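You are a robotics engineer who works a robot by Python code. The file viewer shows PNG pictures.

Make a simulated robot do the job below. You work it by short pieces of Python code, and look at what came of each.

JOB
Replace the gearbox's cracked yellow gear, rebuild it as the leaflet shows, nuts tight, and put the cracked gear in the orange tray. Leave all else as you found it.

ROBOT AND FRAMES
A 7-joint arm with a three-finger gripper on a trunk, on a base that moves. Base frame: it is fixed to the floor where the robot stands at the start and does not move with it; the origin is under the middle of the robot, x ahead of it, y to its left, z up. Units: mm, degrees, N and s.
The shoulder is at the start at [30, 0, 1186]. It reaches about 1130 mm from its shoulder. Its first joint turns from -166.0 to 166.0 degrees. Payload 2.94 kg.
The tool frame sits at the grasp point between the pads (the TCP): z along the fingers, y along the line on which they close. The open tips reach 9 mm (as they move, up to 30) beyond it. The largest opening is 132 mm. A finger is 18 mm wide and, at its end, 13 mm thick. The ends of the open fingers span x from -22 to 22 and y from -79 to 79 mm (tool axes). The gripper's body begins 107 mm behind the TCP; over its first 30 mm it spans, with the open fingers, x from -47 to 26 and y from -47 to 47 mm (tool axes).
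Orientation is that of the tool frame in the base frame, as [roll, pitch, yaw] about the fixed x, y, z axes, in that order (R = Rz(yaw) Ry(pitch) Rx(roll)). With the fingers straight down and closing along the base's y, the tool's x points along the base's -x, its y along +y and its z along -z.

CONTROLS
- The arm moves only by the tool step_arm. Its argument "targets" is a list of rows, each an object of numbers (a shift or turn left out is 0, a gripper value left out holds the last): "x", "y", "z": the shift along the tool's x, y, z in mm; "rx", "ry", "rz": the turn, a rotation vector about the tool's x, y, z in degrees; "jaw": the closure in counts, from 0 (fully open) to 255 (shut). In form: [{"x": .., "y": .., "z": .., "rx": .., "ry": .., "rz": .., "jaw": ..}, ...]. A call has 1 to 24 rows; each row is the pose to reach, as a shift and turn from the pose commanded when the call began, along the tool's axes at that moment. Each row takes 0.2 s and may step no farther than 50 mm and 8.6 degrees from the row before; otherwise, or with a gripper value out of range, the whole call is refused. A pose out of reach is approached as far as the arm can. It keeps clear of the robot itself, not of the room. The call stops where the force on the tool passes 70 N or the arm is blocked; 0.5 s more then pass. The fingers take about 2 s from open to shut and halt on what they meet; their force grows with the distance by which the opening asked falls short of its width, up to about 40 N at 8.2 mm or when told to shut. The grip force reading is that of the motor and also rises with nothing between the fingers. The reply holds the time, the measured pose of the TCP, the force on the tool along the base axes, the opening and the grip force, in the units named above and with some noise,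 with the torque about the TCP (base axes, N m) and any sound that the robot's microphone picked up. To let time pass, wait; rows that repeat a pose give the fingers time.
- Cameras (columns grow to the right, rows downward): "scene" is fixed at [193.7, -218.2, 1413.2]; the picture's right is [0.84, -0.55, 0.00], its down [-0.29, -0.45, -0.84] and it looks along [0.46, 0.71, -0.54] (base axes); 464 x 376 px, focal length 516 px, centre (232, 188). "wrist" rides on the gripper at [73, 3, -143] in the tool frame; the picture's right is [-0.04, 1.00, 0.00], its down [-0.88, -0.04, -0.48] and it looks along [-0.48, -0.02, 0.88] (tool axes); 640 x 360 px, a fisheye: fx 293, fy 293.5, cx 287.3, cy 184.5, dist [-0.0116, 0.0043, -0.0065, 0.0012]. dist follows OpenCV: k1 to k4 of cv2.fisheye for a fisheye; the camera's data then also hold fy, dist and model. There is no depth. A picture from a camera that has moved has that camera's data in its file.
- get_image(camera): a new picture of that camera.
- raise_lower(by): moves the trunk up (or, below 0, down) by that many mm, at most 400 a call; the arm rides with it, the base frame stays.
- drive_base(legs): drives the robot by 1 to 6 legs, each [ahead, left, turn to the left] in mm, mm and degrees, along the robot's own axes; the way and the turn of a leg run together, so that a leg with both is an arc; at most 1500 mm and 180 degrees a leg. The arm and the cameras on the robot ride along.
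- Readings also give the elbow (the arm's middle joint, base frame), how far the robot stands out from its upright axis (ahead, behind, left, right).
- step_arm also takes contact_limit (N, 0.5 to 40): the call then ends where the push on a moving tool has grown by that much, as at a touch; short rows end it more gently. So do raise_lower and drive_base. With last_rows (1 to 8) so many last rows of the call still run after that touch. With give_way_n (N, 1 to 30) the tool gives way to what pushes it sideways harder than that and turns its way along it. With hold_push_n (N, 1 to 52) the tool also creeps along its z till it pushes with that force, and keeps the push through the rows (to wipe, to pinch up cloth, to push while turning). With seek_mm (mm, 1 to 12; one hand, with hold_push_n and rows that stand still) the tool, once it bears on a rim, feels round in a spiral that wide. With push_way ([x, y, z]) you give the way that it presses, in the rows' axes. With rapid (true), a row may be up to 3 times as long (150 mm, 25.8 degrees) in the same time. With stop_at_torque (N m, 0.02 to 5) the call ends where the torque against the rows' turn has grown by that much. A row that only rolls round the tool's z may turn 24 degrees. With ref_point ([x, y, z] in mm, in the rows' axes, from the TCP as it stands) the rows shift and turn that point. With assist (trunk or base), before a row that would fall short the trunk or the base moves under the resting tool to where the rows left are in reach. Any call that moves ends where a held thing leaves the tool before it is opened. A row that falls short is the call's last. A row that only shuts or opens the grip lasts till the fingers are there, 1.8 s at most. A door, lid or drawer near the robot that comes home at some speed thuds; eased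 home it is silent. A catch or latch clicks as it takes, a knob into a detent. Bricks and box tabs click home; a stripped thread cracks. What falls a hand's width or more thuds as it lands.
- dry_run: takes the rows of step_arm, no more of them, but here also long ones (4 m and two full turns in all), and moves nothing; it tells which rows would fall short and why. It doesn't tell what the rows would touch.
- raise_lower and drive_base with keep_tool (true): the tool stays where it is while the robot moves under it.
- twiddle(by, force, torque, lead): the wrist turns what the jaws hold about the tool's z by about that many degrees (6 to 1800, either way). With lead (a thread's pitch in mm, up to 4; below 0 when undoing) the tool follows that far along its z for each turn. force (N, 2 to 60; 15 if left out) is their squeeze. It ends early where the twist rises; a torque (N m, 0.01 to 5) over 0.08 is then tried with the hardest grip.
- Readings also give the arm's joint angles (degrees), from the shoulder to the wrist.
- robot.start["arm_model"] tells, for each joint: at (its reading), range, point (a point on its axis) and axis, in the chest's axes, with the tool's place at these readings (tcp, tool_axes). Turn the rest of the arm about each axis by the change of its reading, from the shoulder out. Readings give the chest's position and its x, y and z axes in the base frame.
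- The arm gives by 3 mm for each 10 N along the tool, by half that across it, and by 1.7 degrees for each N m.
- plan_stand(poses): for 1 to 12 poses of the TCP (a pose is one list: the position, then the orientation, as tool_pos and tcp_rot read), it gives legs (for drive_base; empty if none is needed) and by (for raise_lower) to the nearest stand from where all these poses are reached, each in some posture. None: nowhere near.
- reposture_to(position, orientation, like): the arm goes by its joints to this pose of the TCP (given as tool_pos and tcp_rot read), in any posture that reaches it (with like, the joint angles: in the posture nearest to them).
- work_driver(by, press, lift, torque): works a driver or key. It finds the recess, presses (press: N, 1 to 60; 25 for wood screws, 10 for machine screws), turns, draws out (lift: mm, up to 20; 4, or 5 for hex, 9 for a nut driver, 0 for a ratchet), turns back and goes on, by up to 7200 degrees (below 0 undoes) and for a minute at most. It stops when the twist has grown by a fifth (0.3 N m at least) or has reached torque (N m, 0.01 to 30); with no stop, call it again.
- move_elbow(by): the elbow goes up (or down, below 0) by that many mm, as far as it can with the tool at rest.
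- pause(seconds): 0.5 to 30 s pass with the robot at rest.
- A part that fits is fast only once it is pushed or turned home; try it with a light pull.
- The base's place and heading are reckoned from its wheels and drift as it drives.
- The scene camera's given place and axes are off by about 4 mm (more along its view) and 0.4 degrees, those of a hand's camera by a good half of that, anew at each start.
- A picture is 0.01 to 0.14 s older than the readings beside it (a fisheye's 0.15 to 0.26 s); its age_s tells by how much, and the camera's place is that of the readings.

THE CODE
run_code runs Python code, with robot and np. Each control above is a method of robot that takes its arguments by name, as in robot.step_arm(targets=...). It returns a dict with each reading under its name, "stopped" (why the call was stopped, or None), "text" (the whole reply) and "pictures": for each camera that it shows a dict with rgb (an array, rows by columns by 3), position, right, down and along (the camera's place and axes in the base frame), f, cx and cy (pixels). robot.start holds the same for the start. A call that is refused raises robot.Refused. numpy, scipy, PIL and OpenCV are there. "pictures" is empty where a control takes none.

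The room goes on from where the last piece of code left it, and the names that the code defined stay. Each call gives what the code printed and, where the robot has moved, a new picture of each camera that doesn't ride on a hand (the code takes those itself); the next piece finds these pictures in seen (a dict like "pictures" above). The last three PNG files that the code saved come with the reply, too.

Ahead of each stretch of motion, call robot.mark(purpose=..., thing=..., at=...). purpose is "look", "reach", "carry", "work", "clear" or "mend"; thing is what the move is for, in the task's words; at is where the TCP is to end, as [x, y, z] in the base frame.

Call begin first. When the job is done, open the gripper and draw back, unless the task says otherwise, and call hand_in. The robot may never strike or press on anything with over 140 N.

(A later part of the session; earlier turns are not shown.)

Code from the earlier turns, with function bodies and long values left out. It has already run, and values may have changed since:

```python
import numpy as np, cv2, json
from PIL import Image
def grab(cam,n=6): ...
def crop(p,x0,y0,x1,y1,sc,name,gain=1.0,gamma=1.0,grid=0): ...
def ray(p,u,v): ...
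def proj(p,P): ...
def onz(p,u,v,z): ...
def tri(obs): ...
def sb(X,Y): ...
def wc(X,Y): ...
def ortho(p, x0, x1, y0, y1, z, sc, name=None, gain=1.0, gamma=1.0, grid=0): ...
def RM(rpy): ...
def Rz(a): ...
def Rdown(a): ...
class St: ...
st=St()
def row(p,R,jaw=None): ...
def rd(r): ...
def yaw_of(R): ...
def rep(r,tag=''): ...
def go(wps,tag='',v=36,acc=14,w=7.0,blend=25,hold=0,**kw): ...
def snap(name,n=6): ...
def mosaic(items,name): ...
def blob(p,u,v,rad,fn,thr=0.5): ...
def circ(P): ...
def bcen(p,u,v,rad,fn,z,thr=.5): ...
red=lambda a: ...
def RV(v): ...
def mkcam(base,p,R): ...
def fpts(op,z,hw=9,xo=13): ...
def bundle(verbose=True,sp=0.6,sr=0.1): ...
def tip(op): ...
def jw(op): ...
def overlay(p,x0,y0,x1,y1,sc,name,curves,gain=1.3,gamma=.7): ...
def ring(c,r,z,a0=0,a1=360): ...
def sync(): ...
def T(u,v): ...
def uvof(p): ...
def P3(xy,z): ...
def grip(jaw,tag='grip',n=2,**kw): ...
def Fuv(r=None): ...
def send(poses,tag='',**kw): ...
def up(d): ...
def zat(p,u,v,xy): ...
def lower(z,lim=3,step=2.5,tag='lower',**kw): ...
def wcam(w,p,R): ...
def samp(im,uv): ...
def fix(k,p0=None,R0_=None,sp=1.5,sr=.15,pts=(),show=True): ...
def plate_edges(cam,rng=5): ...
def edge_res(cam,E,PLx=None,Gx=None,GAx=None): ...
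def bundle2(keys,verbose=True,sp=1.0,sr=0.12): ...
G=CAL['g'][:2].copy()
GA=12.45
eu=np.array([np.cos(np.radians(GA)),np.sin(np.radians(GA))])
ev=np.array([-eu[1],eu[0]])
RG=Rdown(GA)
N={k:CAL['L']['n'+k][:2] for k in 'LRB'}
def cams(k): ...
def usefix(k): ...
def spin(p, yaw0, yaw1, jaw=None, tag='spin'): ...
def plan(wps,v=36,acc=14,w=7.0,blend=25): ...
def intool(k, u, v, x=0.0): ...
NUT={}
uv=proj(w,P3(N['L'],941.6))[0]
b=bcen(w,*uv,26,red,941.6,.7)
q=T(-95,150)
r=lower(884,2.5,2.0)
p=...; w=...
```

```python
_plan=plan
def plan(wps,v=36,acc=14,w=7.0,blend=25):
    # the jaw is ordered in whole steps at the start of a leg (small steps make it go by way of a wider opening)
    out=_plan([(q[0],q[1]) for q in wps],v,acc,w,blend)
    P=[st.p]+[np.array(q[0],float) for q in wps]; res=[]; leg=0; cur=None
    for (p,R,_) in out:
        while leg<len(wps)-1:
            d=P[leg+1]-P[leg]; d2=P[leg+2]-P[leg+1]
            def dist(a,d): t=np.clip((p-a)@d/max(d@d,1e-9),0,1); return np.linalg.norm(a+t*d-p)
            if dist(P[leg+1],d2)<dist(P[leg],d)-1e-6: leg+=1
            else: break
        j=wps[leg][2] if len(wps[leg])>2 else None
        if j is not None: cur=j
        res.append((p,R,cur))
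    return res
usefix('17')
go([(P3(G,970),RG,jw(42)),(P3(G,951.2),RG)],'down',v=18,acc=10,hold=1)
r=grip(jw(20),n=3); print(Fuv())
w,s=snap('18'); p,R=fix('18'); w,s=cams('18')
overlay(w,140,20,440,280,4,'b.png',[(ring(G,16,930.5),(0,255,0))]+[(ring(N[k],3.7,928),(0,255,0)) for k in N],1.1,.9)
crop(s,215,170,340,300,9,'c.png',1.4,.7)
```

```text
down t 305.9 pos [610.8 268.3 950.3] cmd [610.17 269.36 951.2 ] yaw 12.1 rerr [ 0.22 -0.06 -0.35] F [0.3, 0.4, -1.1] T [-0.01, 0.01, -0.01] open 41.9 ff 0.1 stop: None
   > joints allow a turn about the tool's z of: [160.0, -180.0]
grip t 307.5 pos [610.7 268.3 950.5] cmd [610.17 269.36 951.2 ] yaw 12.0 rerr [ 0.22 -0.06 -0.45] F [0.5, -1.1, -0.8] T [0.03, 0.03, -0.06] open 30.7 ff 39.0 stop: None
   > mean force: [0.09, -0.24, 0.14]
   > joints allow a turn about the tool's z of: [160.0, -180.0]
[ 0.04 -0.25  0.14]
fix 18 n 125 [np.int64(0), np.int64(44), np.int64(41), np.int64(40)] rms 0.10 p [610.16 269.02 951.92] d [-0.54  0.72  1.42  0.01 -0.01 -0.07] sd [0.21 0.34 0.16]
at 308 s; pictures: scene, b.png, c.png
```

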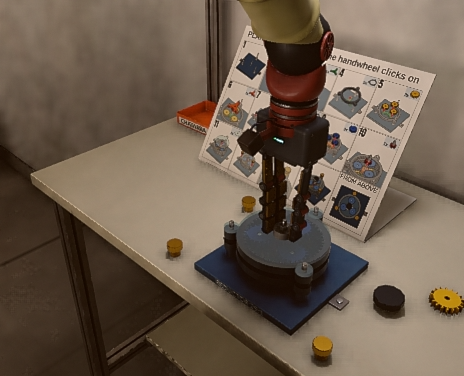

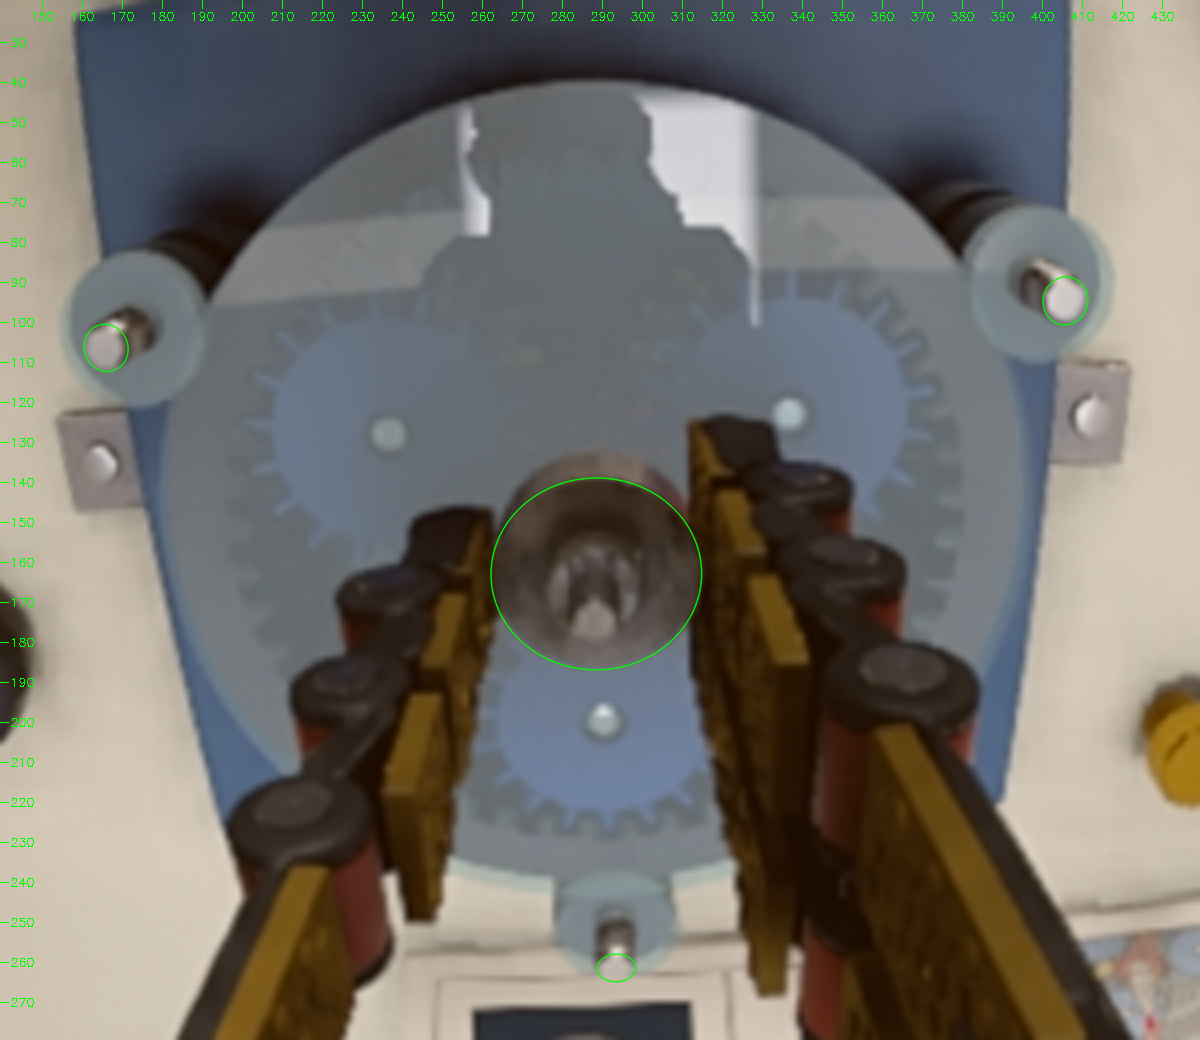

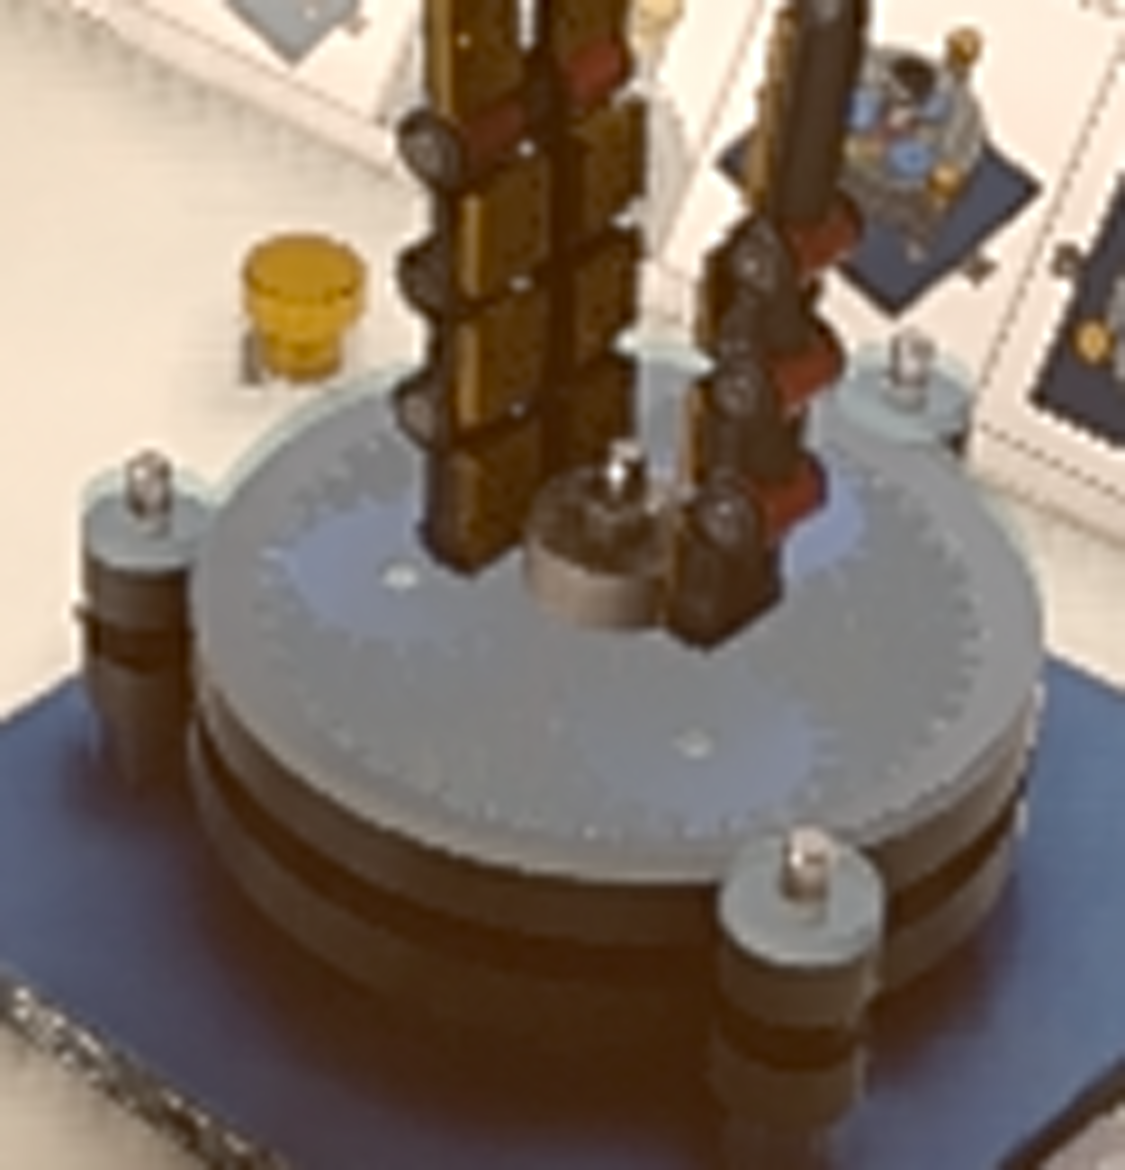

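```python
usefix('18'); COV=dict(grip=(st.p.copy(),st.R.copy()))
robot.mark(purpose='carry',thing='cover',at=[*T(-35,-310),886])
p0=st.p.copy()
r=send([(p0+[0,0,d],st.R,None) for d in (2,5,9,14,19,24,29,34,39,44,48,48)],'lift',contact_limit=10)
w,s=snap('19'); p,R=fix('19'); w,s=cams('19')
crop(w,140,20,440,280,4,'b.png',1.1,.9,10)
crop(s,215,140,340,300,8,'c.png',1.4,.7,10)
```

```text
lift t 310.1 pos [610.5 268.3 999.3] cmd [610.16 269.02 999.92] yaw 12.1 rerr [-0.01  0.01  0.17] F [0.1, 0.3, -1.6] T [0.01, 0.01, -0.01] open 30.7 ff 38.6 stop: None
   > joints allow a turn about the tool's z of: [160.0, -180.0]
fix 19 n 97 [np.int64(0), np.int64(63), np.int64(16), np.int64(18)] rms 0.20 p [610.5  269.41 997.54] d [ 0.    1.11 -1.76  0.04 -0.02  0.03] sd [0.37 0.48 0.34]
at 310 s; pictures: scene, b.png, c.png
```

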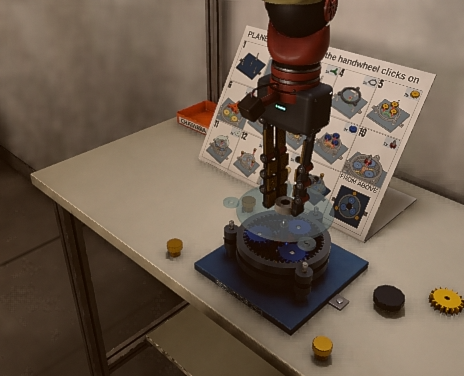

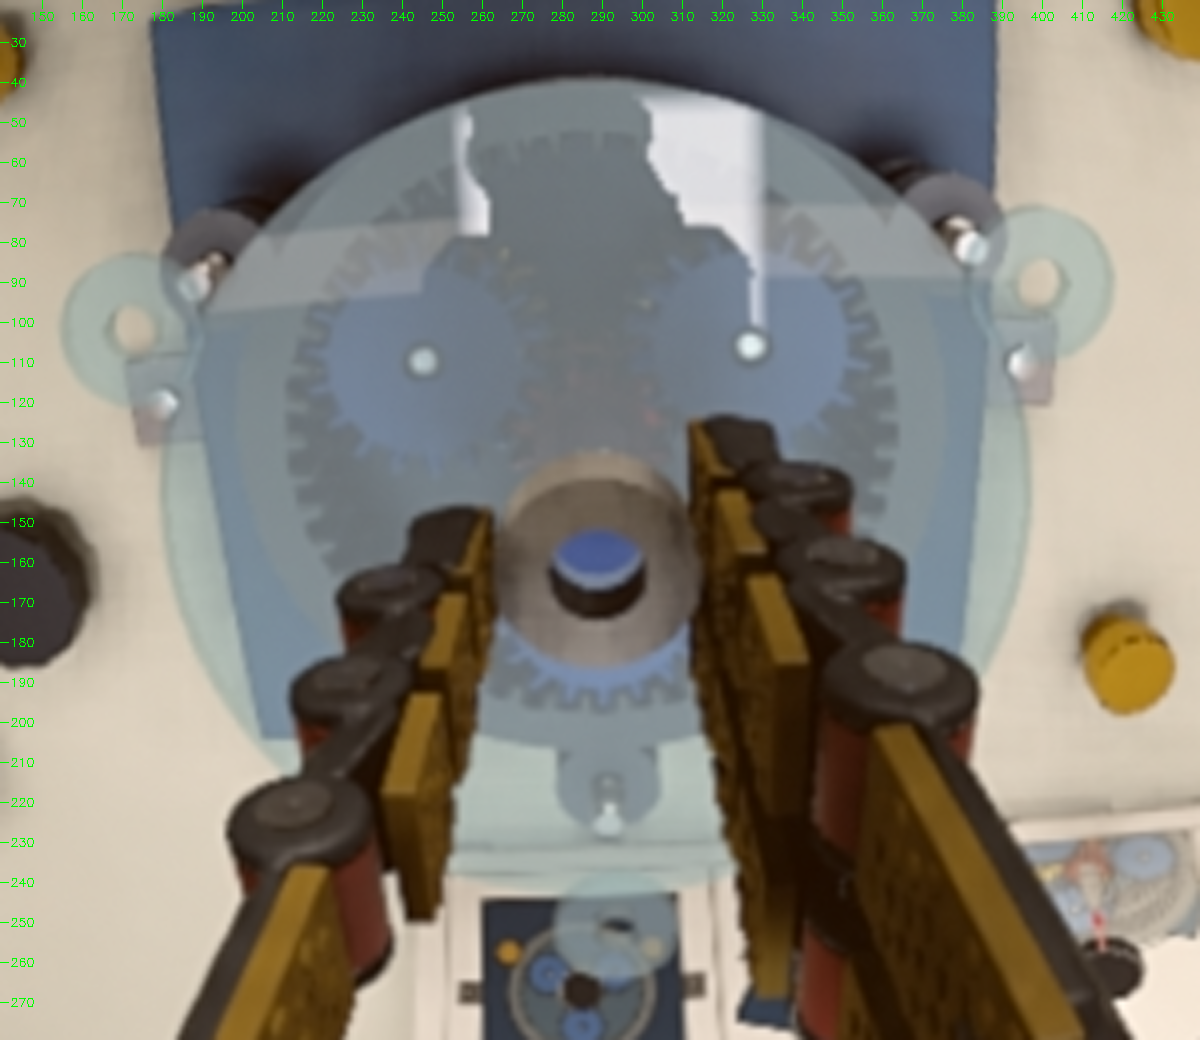

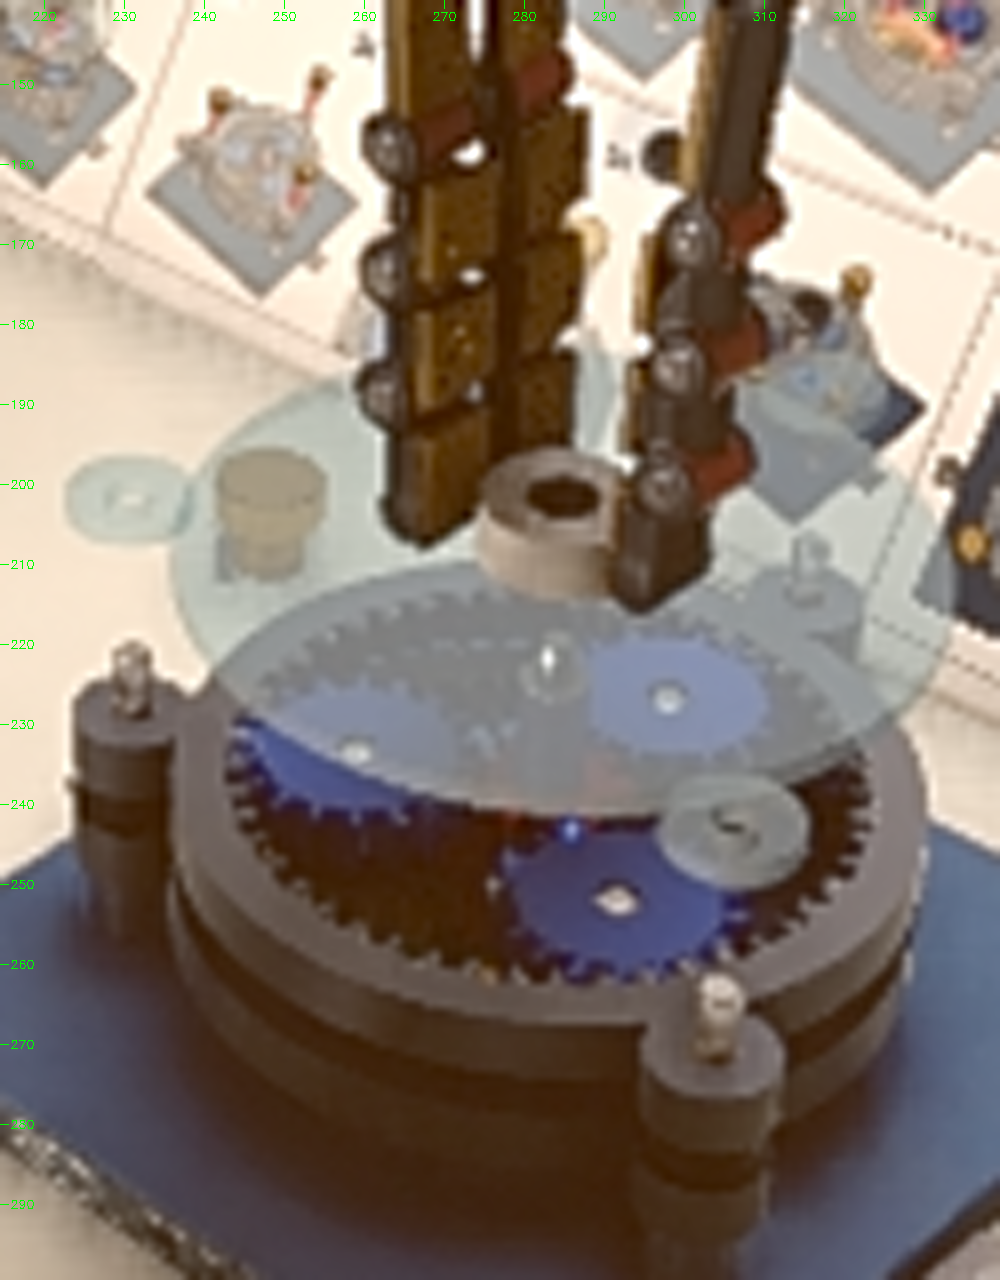

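```python
q=T(-35,-310)
go([(P3(T(-30,-265),995),st.R),(P3(q,945),st.R),(P3(q,895),st.R)],'carry',blend=35)
r=lower(880,2.5,2.0)
w,s=snap('20'); p,R=fix('20'); w,s=cams('20')
crop(w,0,0,640,360,2,'a.png',1.1,.85)
crop(s,215,190,340,310,10,'c.png',1.7,.6,10)
```

```text
carry t 313.4 pos [643.7 -42.1 893.6] cmd [642.82 -40.9  895.  ] yaw 12.1 rerr [-0.01  0.01  0.17] F [-0.2, -1.0, -0.8] T [-0.03, -0.02, -0.01] open 30.7 ff 38.4 stop: None
   > joints allow a turn about the tool's z of: [180.0, -150.0]
lower t 315.2 pos [645.1 -41.8 886.7] cmd [642.82 -40.9  886.7 ] yaw 12.1 rerr [-0.01  0.01  0.17] F [0.3, -0.2, -0.9] T [0.0, -0.04, -0.01] open 30.7 ff 38.7 stop: stopped in row 7: the force on the tool changed by as much as was asked; the commanded pose now lies on the row's line, as far along as the tool got
   > joints allow a turn about the tool's z of: [180.0, -150.0]
   > stopped in row 7: the force on the tool changed by as much as was asked; the commanded pose now lies on the row's line, as far along as the tool got
fix 20 n 109 [np.int64(33), np.int64(26), np.int64(0), np.int64(50)] rms 0.06 p [644.81 -41.44 886.44] d [-0.29  0.36 -0.26 -0.02  0.05  0.01] sd [0.59 0.5  0.66]
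at 315 s; pictures: scene, a.png, c.png
```

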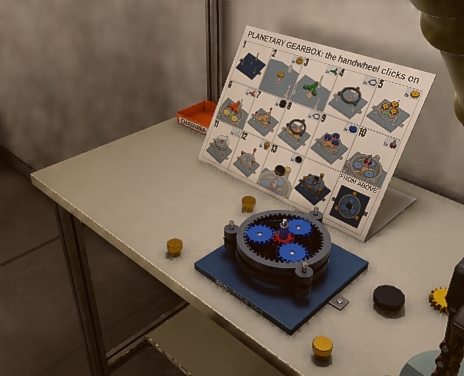

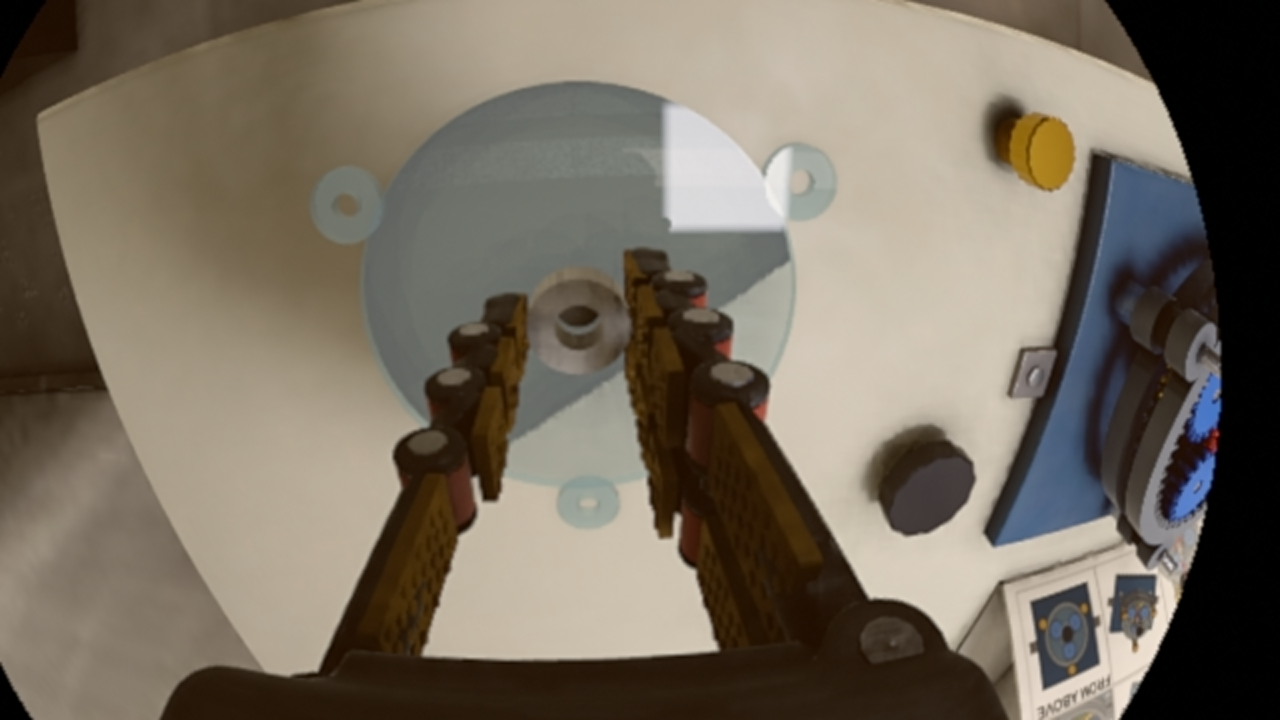

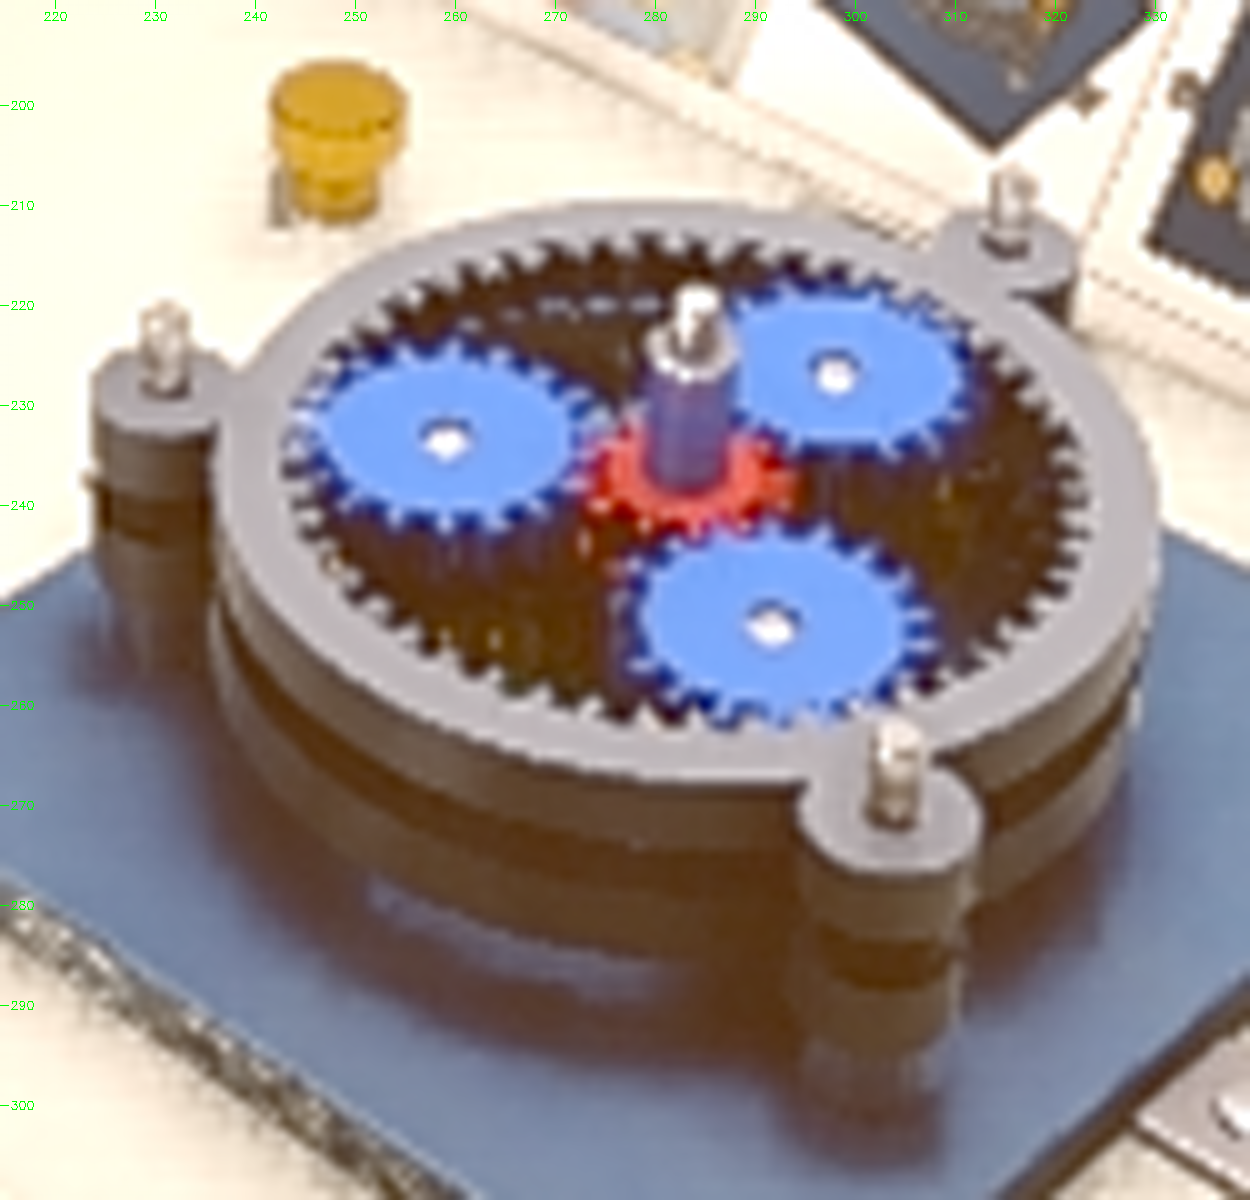

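```python
usefix('20'); COV['put']=(st.p.copy(),st.R.copy())
robot.mark(purpose='clear',thing='cover',at=list(up(30)))
grip(jw(42),'open',n=1)
robot.mark(purpose='reach',thing='red sun gear',at=[*G,951])
go([(up(22),st.R,None),(P3(T(-30,-250),985),RG,jw(26)),(P3(G,988),RG,None)],'to sun',blend=35,w=8,hold=1)
w,s=snap('21'); p,R=fix('21'); w,s=cams('21')
crop(w,160,20,420,260,5,'a.png',1.5,.6,10)
def top(p,c,half,z,sc,name=None,gain=1.3,gamma=.7,grid=0,marks=()):
    # top view in table axes: up = +u, left = +v ; c in (u,v)
    n=int(2*half*sc); a=half-(np.arange(n)+.5)/sc; U,V=np.meshgrid(a+c[0],a+c[1],indexing='ij'); XY=G+U.ravel()[:,None]*eu+V.ravel()[:,None]*ev
    uv=proj(p,np.c_[XY,np.full(len(XY),z)]).astype(np.float32)
    im=(np.clip(np.asarray(p['rgb'],float)/255*gain,0,1)**gamma*255).astype(np.float32)
    b=np.clip(cv2.remap(im,uv[:,0].reshape(n,n),uv[:,1].reshape(n,n),cv2.INTER_CUBIC),0,255).astype(np.uint8).copy()
    px=lambda u,v:((c[1]+half-v)*sc-.5,(c[0]+half-u)*sc-.5)
    if grid:
        for u in np.arange(np.ceil((c[0]-half)/grid)*grid,c[0]+half,grid):
            y=int(px(u,0)[1]); cv2.line(b,(0,y),(8,y),(0,255,0)); cv2.putText(b,'%d'%u,(10,y+4),0,.4,(0,255,0))
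        for v in np.arange(np.ceil((c[1]-half)/grid)*grid,c[1]+half,grid):
            x=int(px(0,v)[0]); cv2.line(b,(x,0),(x,8),(0,255,0)); cv2.putText(b,'%d'%v,(x-10,20),0,.4,(0,255,0))
    for m in marks:
        m=np.atleast_2d(m); cv2.polylines(b,[np.round(np.array([px(*q) for q in m])*16).astype(np.int32)],False,(0,255,0),1,cv2.LINE_AA,4)
    if name: Image.fromarray(b).save(name)
    return b
def cir(c,r): t=np.linspace(0,2*np.pi,73); return np.c_[c[0]+r*np.cos(t),c[1]+r*np.sin(t)]
top(w,(0,0),100,913,6,'b.png',1.5,.6,10)
```

```text
open t 316.1 pos [645.4 -42.  886.4] cmd [644.81 -41.44 886.44] yaw 12.1 rerr [-0.    0.04 -0.01] F [-0.1, -0.5, -0.1] T [0.03, -0.01, 0.0] open 41.7 ff 0.1 stop: None
   > mean force: [0.03, 0.26, 0.18]
   > joints allow a turn about the tool's z of: [180.0, -150.0]
to sun t 319.1 pos [608.8 269.6 988.6] cmd [610.17 269.36 988.  ] yaw 12.5 rerr [-0.08 -0.12  0.05] F [0.0, -0.1, -0.4] T [-0.01, 0.0, -0.02] open 25.4 ff 0.0 stop: None
   > joints allow a turn about the tool's z of: [160.0, -180.0]
fix 21 n 144 [np.int64(4), np.int64(62), np.int64(37), np.int64(41)] rms 0.16 p [608.12 268.49 988.2 ] d [-0.68 -1.11 -0.4  -0.08 -0.06  0.03] sd [0.3  0.49 0.2 ]
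at 319 s; pictures: scene, a.png, b.png
```

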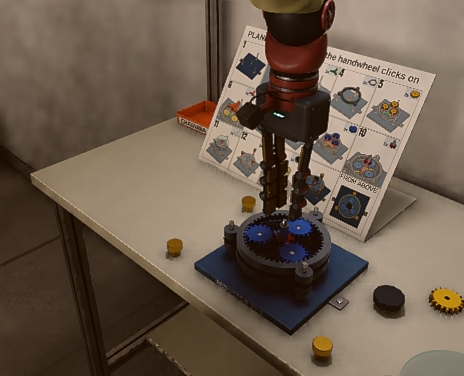

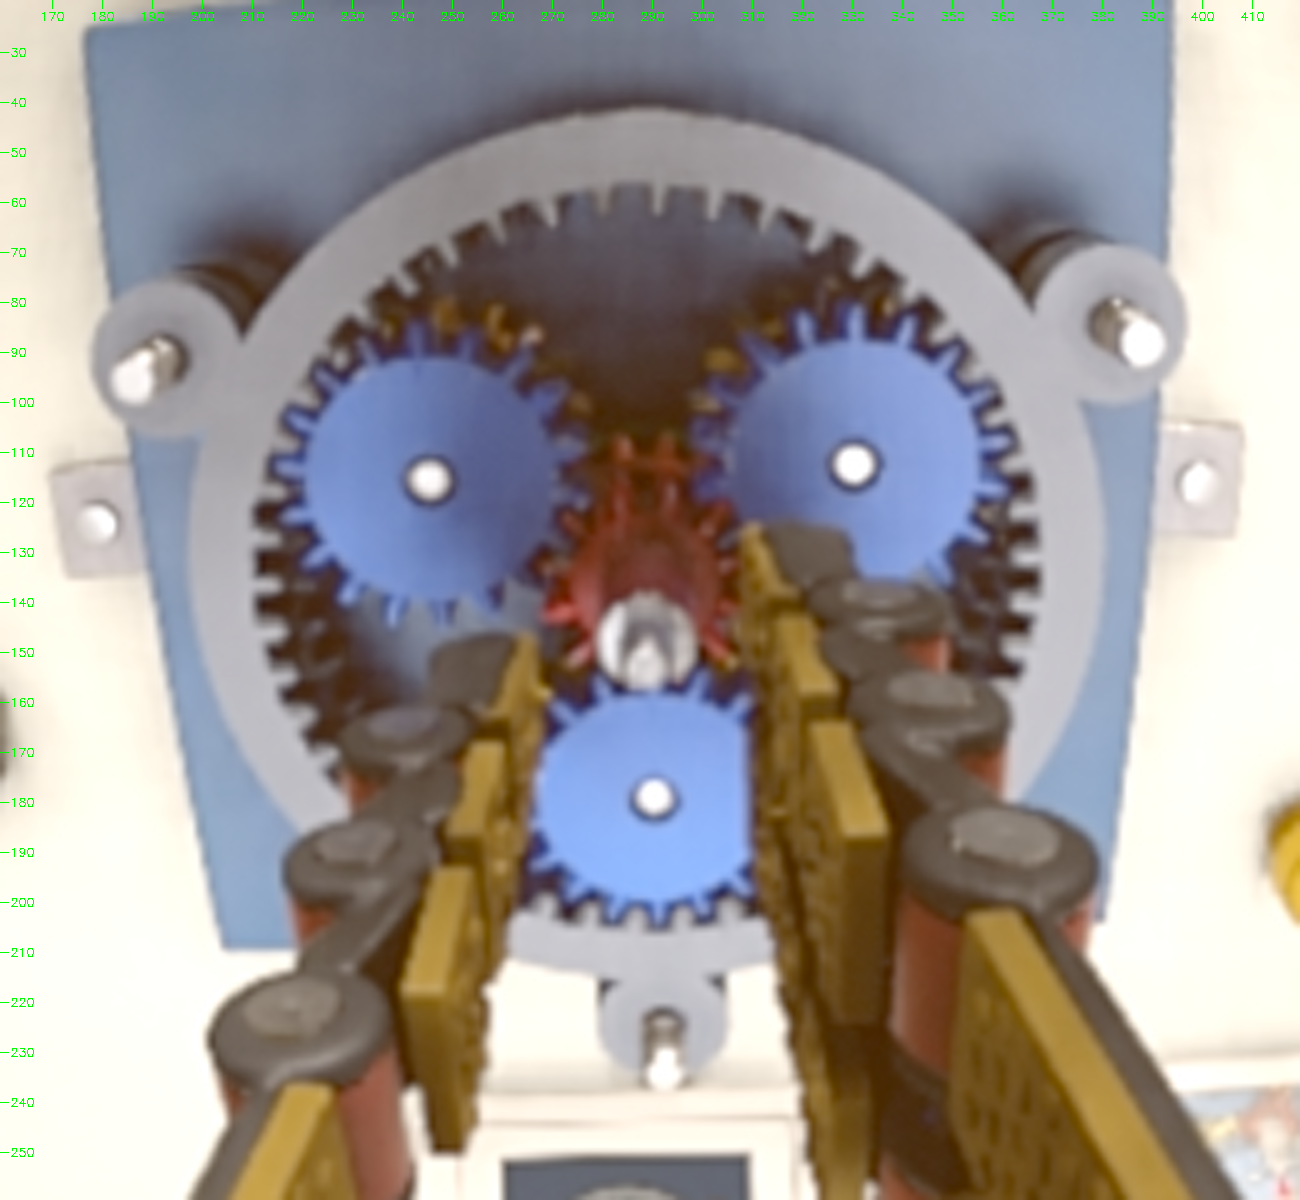

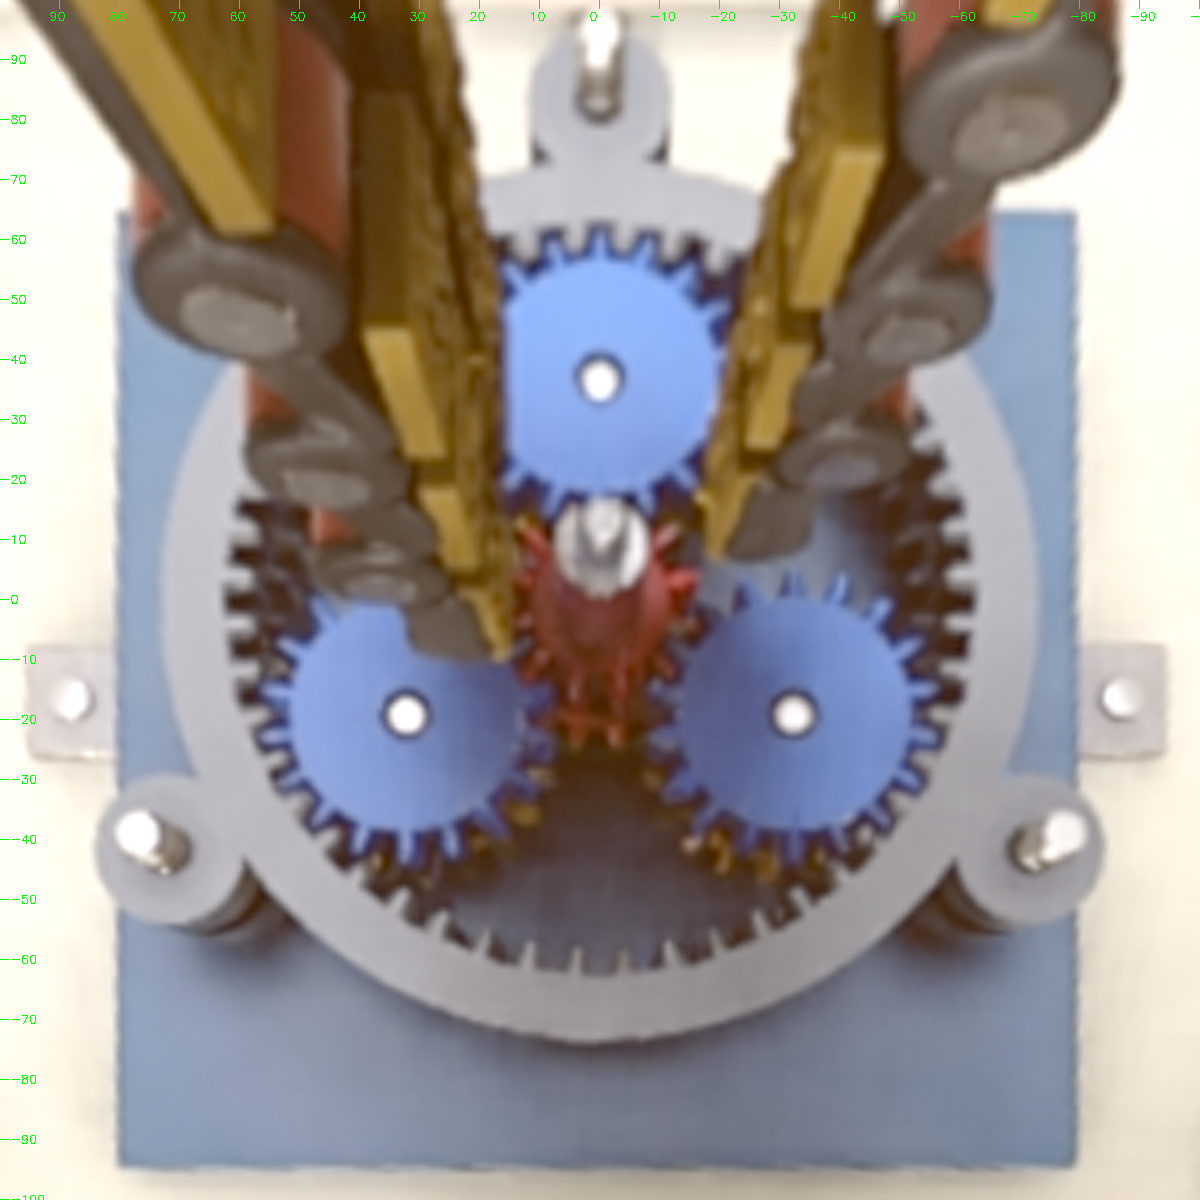

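```python
usefix('21')
c=T(0,-0.6)
go([(P3(c,970),RG),(P3(c,951.5),RG)],'down',v=18,acc=10)
r=grip(jw(3),n=3); print(Fuv())
w,s=snap('22'); p,R=fix('22'); w,s=cams('22')
crop(w,200,60,380,240,6,'a.png',1.5,.6,10)
SUN=dict(grip=(p.copy(),R.copy()))
if 9<r['opening']<16 and np.abs(Fuv()).max()<4:
    usefix('22')
    robot.mark(purpose='carry',thing='red sun gear',at=[*T(-20,165),900])
    p0=st.p.copy()
    r=send([(p0+[0,0,d],st.R,None) for d in (2,5,9,14,19,24,29,34,39,44,44)],'lift',contact_limit=8)
    w,s=snap('23'); p,R=fix('23'); w,s=cams('23')
    crop(w,200,60,380,240,6,'b.png',1.5,.6,10)
    crop(s,215,160,340,300,8,'c.png',1.7,.6,10)
```

```text
down t 320.2 pos [610.9 270.2 950.6] cmd [610.3  268.77 951.5 ] yaw 12.5 rerr [ 0.02 -0.1   0.05] F [0.2, -0.1, -0.6] T [0.04, -0.02, -0.01] open 25.4 ff 0.1 stop: None
   > joints allow a turn about the tool's z of: [160.0, -180.0]
grip t 321.8 pos [612.4 270.  951.5] cmd [610.3  268.77 951.5 ] yaw 12.5 rerr [-0.17 -0.14  0.05] F [0.3, -2.4, 0.1] T [-0.08, -0.06, -0.01] open 13.6 ff 34.3 stop: None
   > mean force: [0.48, -0.88, 0.03]
   > joints allow a turn about the tool's z of: [160.0, -180.0]
[ 0.28 -0.96  0.03]
fix 22 n 123 [np.int64(11), np.int64(31), np.int64(40), np.int64(41)] rms 0.09 p [611.16 270.23 951.63] d [-1.24  0.23  0.13  0.04 -0.02  0.05] sd [0.21 0.29 0.14]
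lift t 324.2 pos [610.4 269.2 994.8] cmd [611.16 270.23 995.63] yaw 12.5 rerr [ 0.13  0.16 -0.05] F [-0.4, -0.5, -0.8] T [0.02, -0.02, 0.0] open 13.6 ff 33.7 stop: None
   > joints allow a turn about the tool's z of: [160.0, -180.0]
fix 23 n 161 [np.int64(15), np.int64(63), np.int64(42), np.int64(41)] rms 0.16 p [610.65 270.38 992.7 ] d [ 0.25  1.18 -2.1   0.06 -0.13  0.06] sd [0.34 0.4  0.18]
at 324 s; pictures: scene, a.png, b.png, c.png
```

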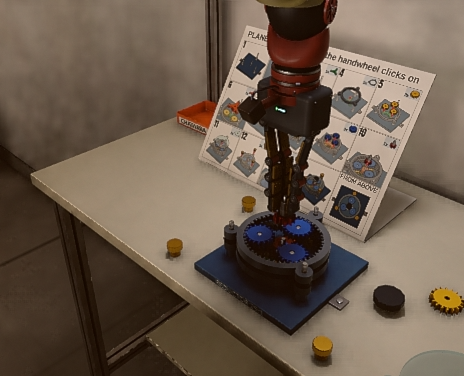

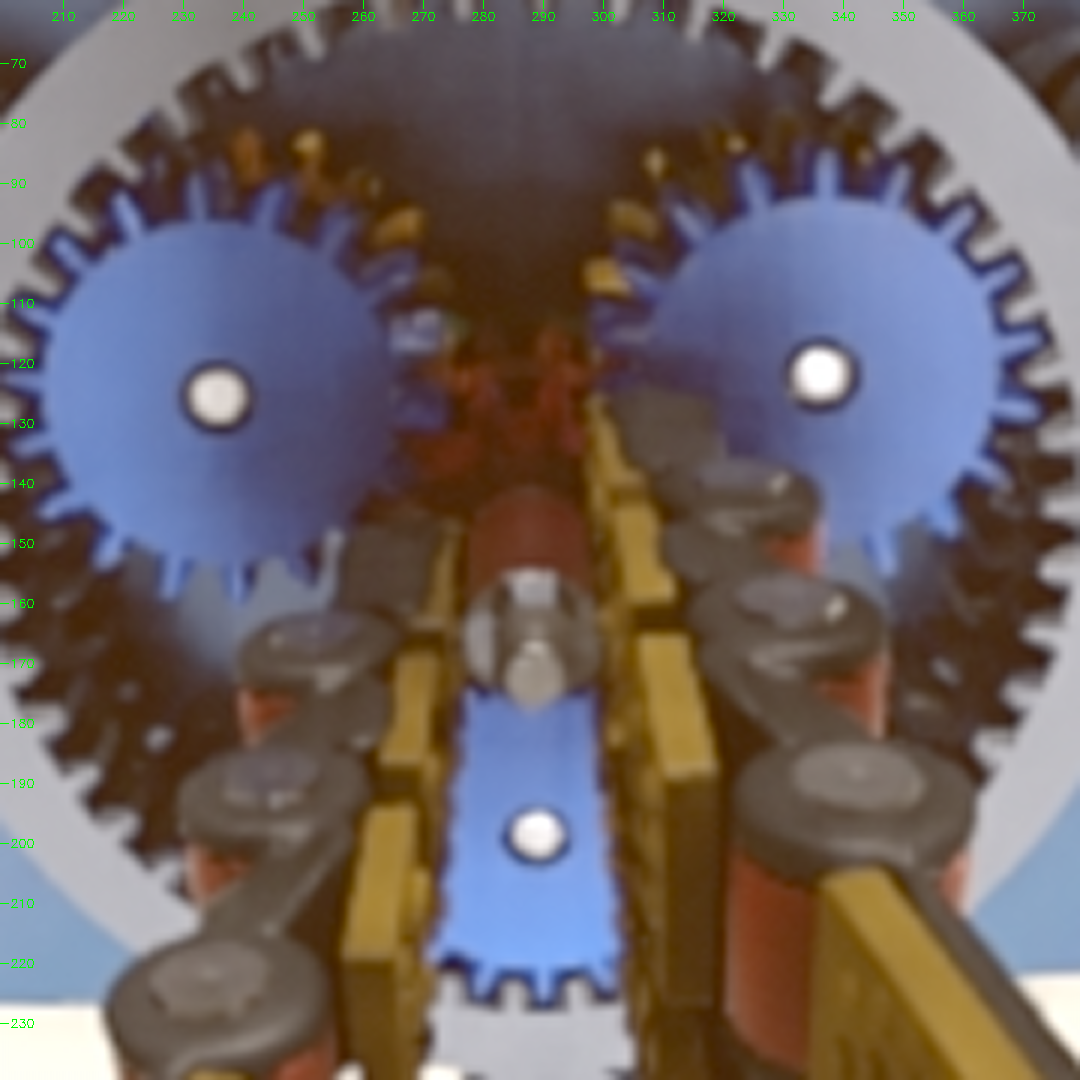

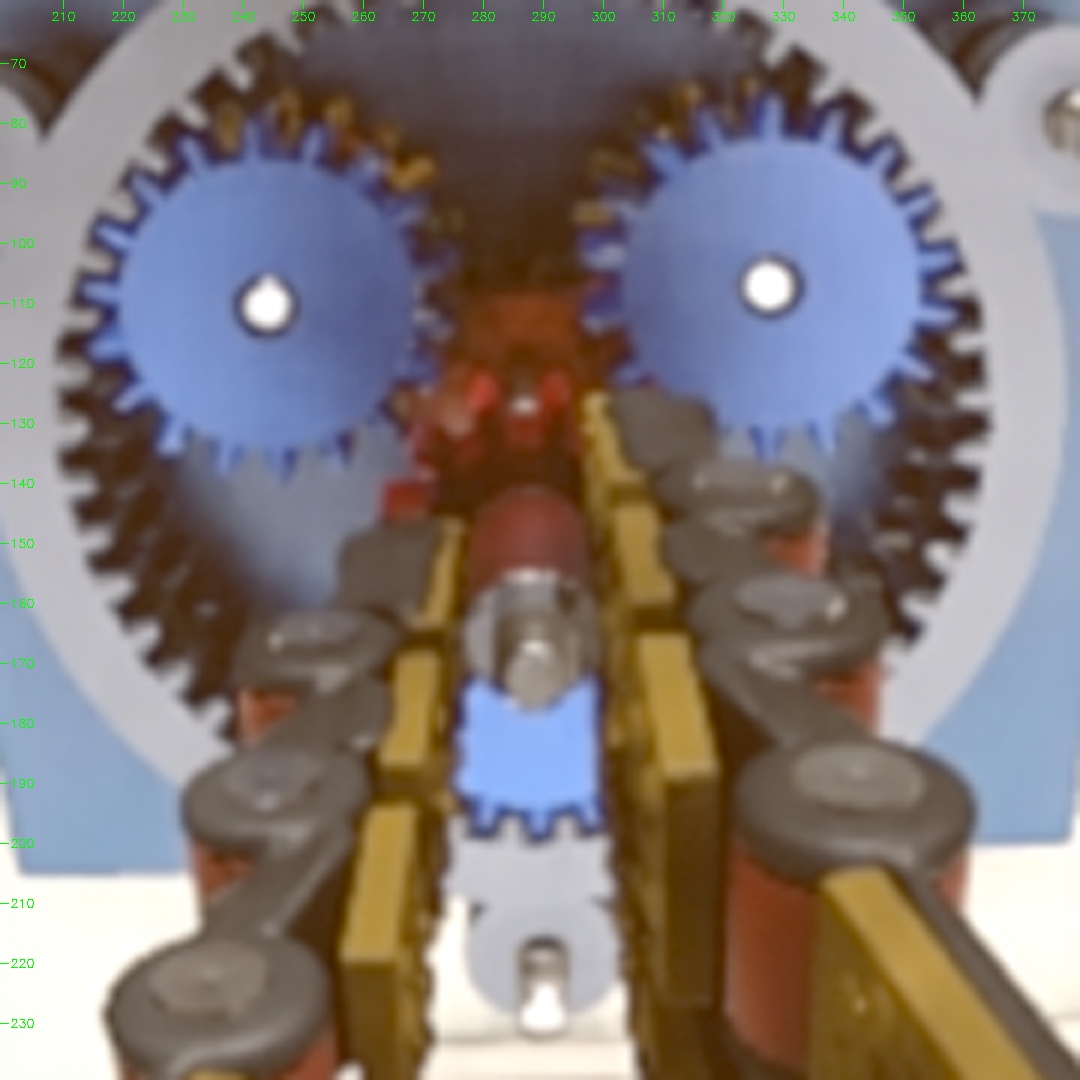

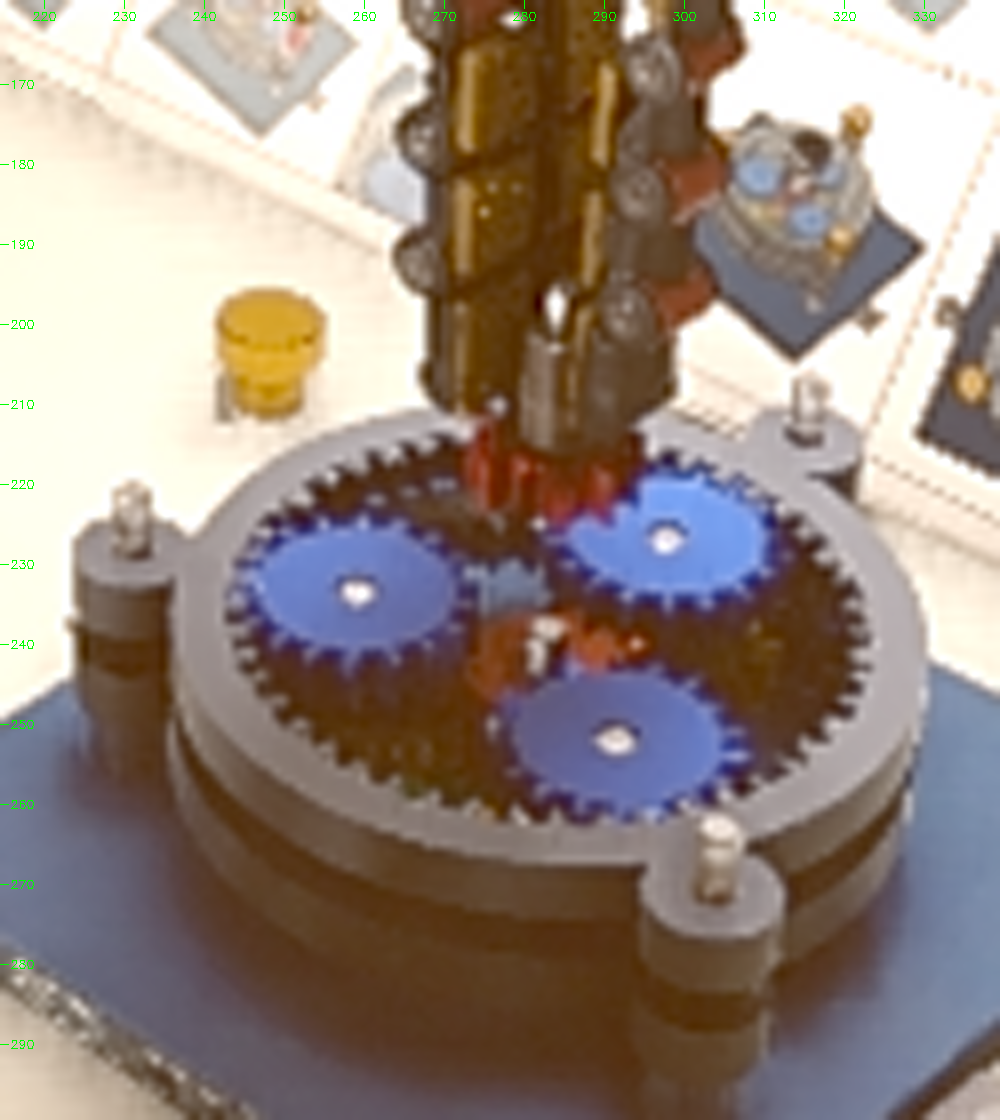

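```python
q=T(-5,165)
robot.mark(purpose='carry',thing='red sun gear',at=[*q,901])
go([(P3(T(-5,140),995),st.R),(P3(q,950),st.R),(P3(q,908),st.R)],'carry',blend=35)
r=lower(893,2.5,2.0)
w,s=snap('24'); p,R=fix('24'); w,s=cams('24')
crop(w,200,60,380,240,6,'a.png',1.2,.8,10)
crop(s,160,160,340,300,7,'c.png',1.7,.6,10)
```

```text
carry t 326.7 pos [571.1 429.8 909.1] cmd [569.72 429.4  908.  ] yaw 12.6 rerr [0.57 0.46 0.05] F [0.1, 0.3, 0.7] T [0.0, -0.01, 0.0] open 13.6 ff 34.6 stop: None
   > joints allow a turn about the tool's z of: [140.0, -190.0]
lower t 328.6 pos [570.7 429.  898.8] cmd [569.72 429.4  898.8 ] yaw 12.6 rerr [0.57 0.46 0.05] F [0.4, 0.1, 0.8] T [0.02, -0.04, 0.01] open 13.6 ff 34.1 stop: stopped in row 7: the force on the tool changed by as much as was asked; the commanded pose now lies on the row's line, as far along as the tool got
   > joints allow a turn about the tool's z of: [140.0, -190.0]
   > stopped in row 7: the force on the tool changed by as much as was asked; the commanded pose now lies on the row's line, as far along as the tool got
fix 24 n 122 [np.int64(24), np.int64(55), np.int64(39), np.int64(4)] rms 0.07 p [570.4  429.73 899.43] d [-0.3   0.73  0.63 -0.03 -0.01 -0.17] sd [0.24 0.2  0.35]
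at 329 s; pictures: scene, a.png, c.png
```

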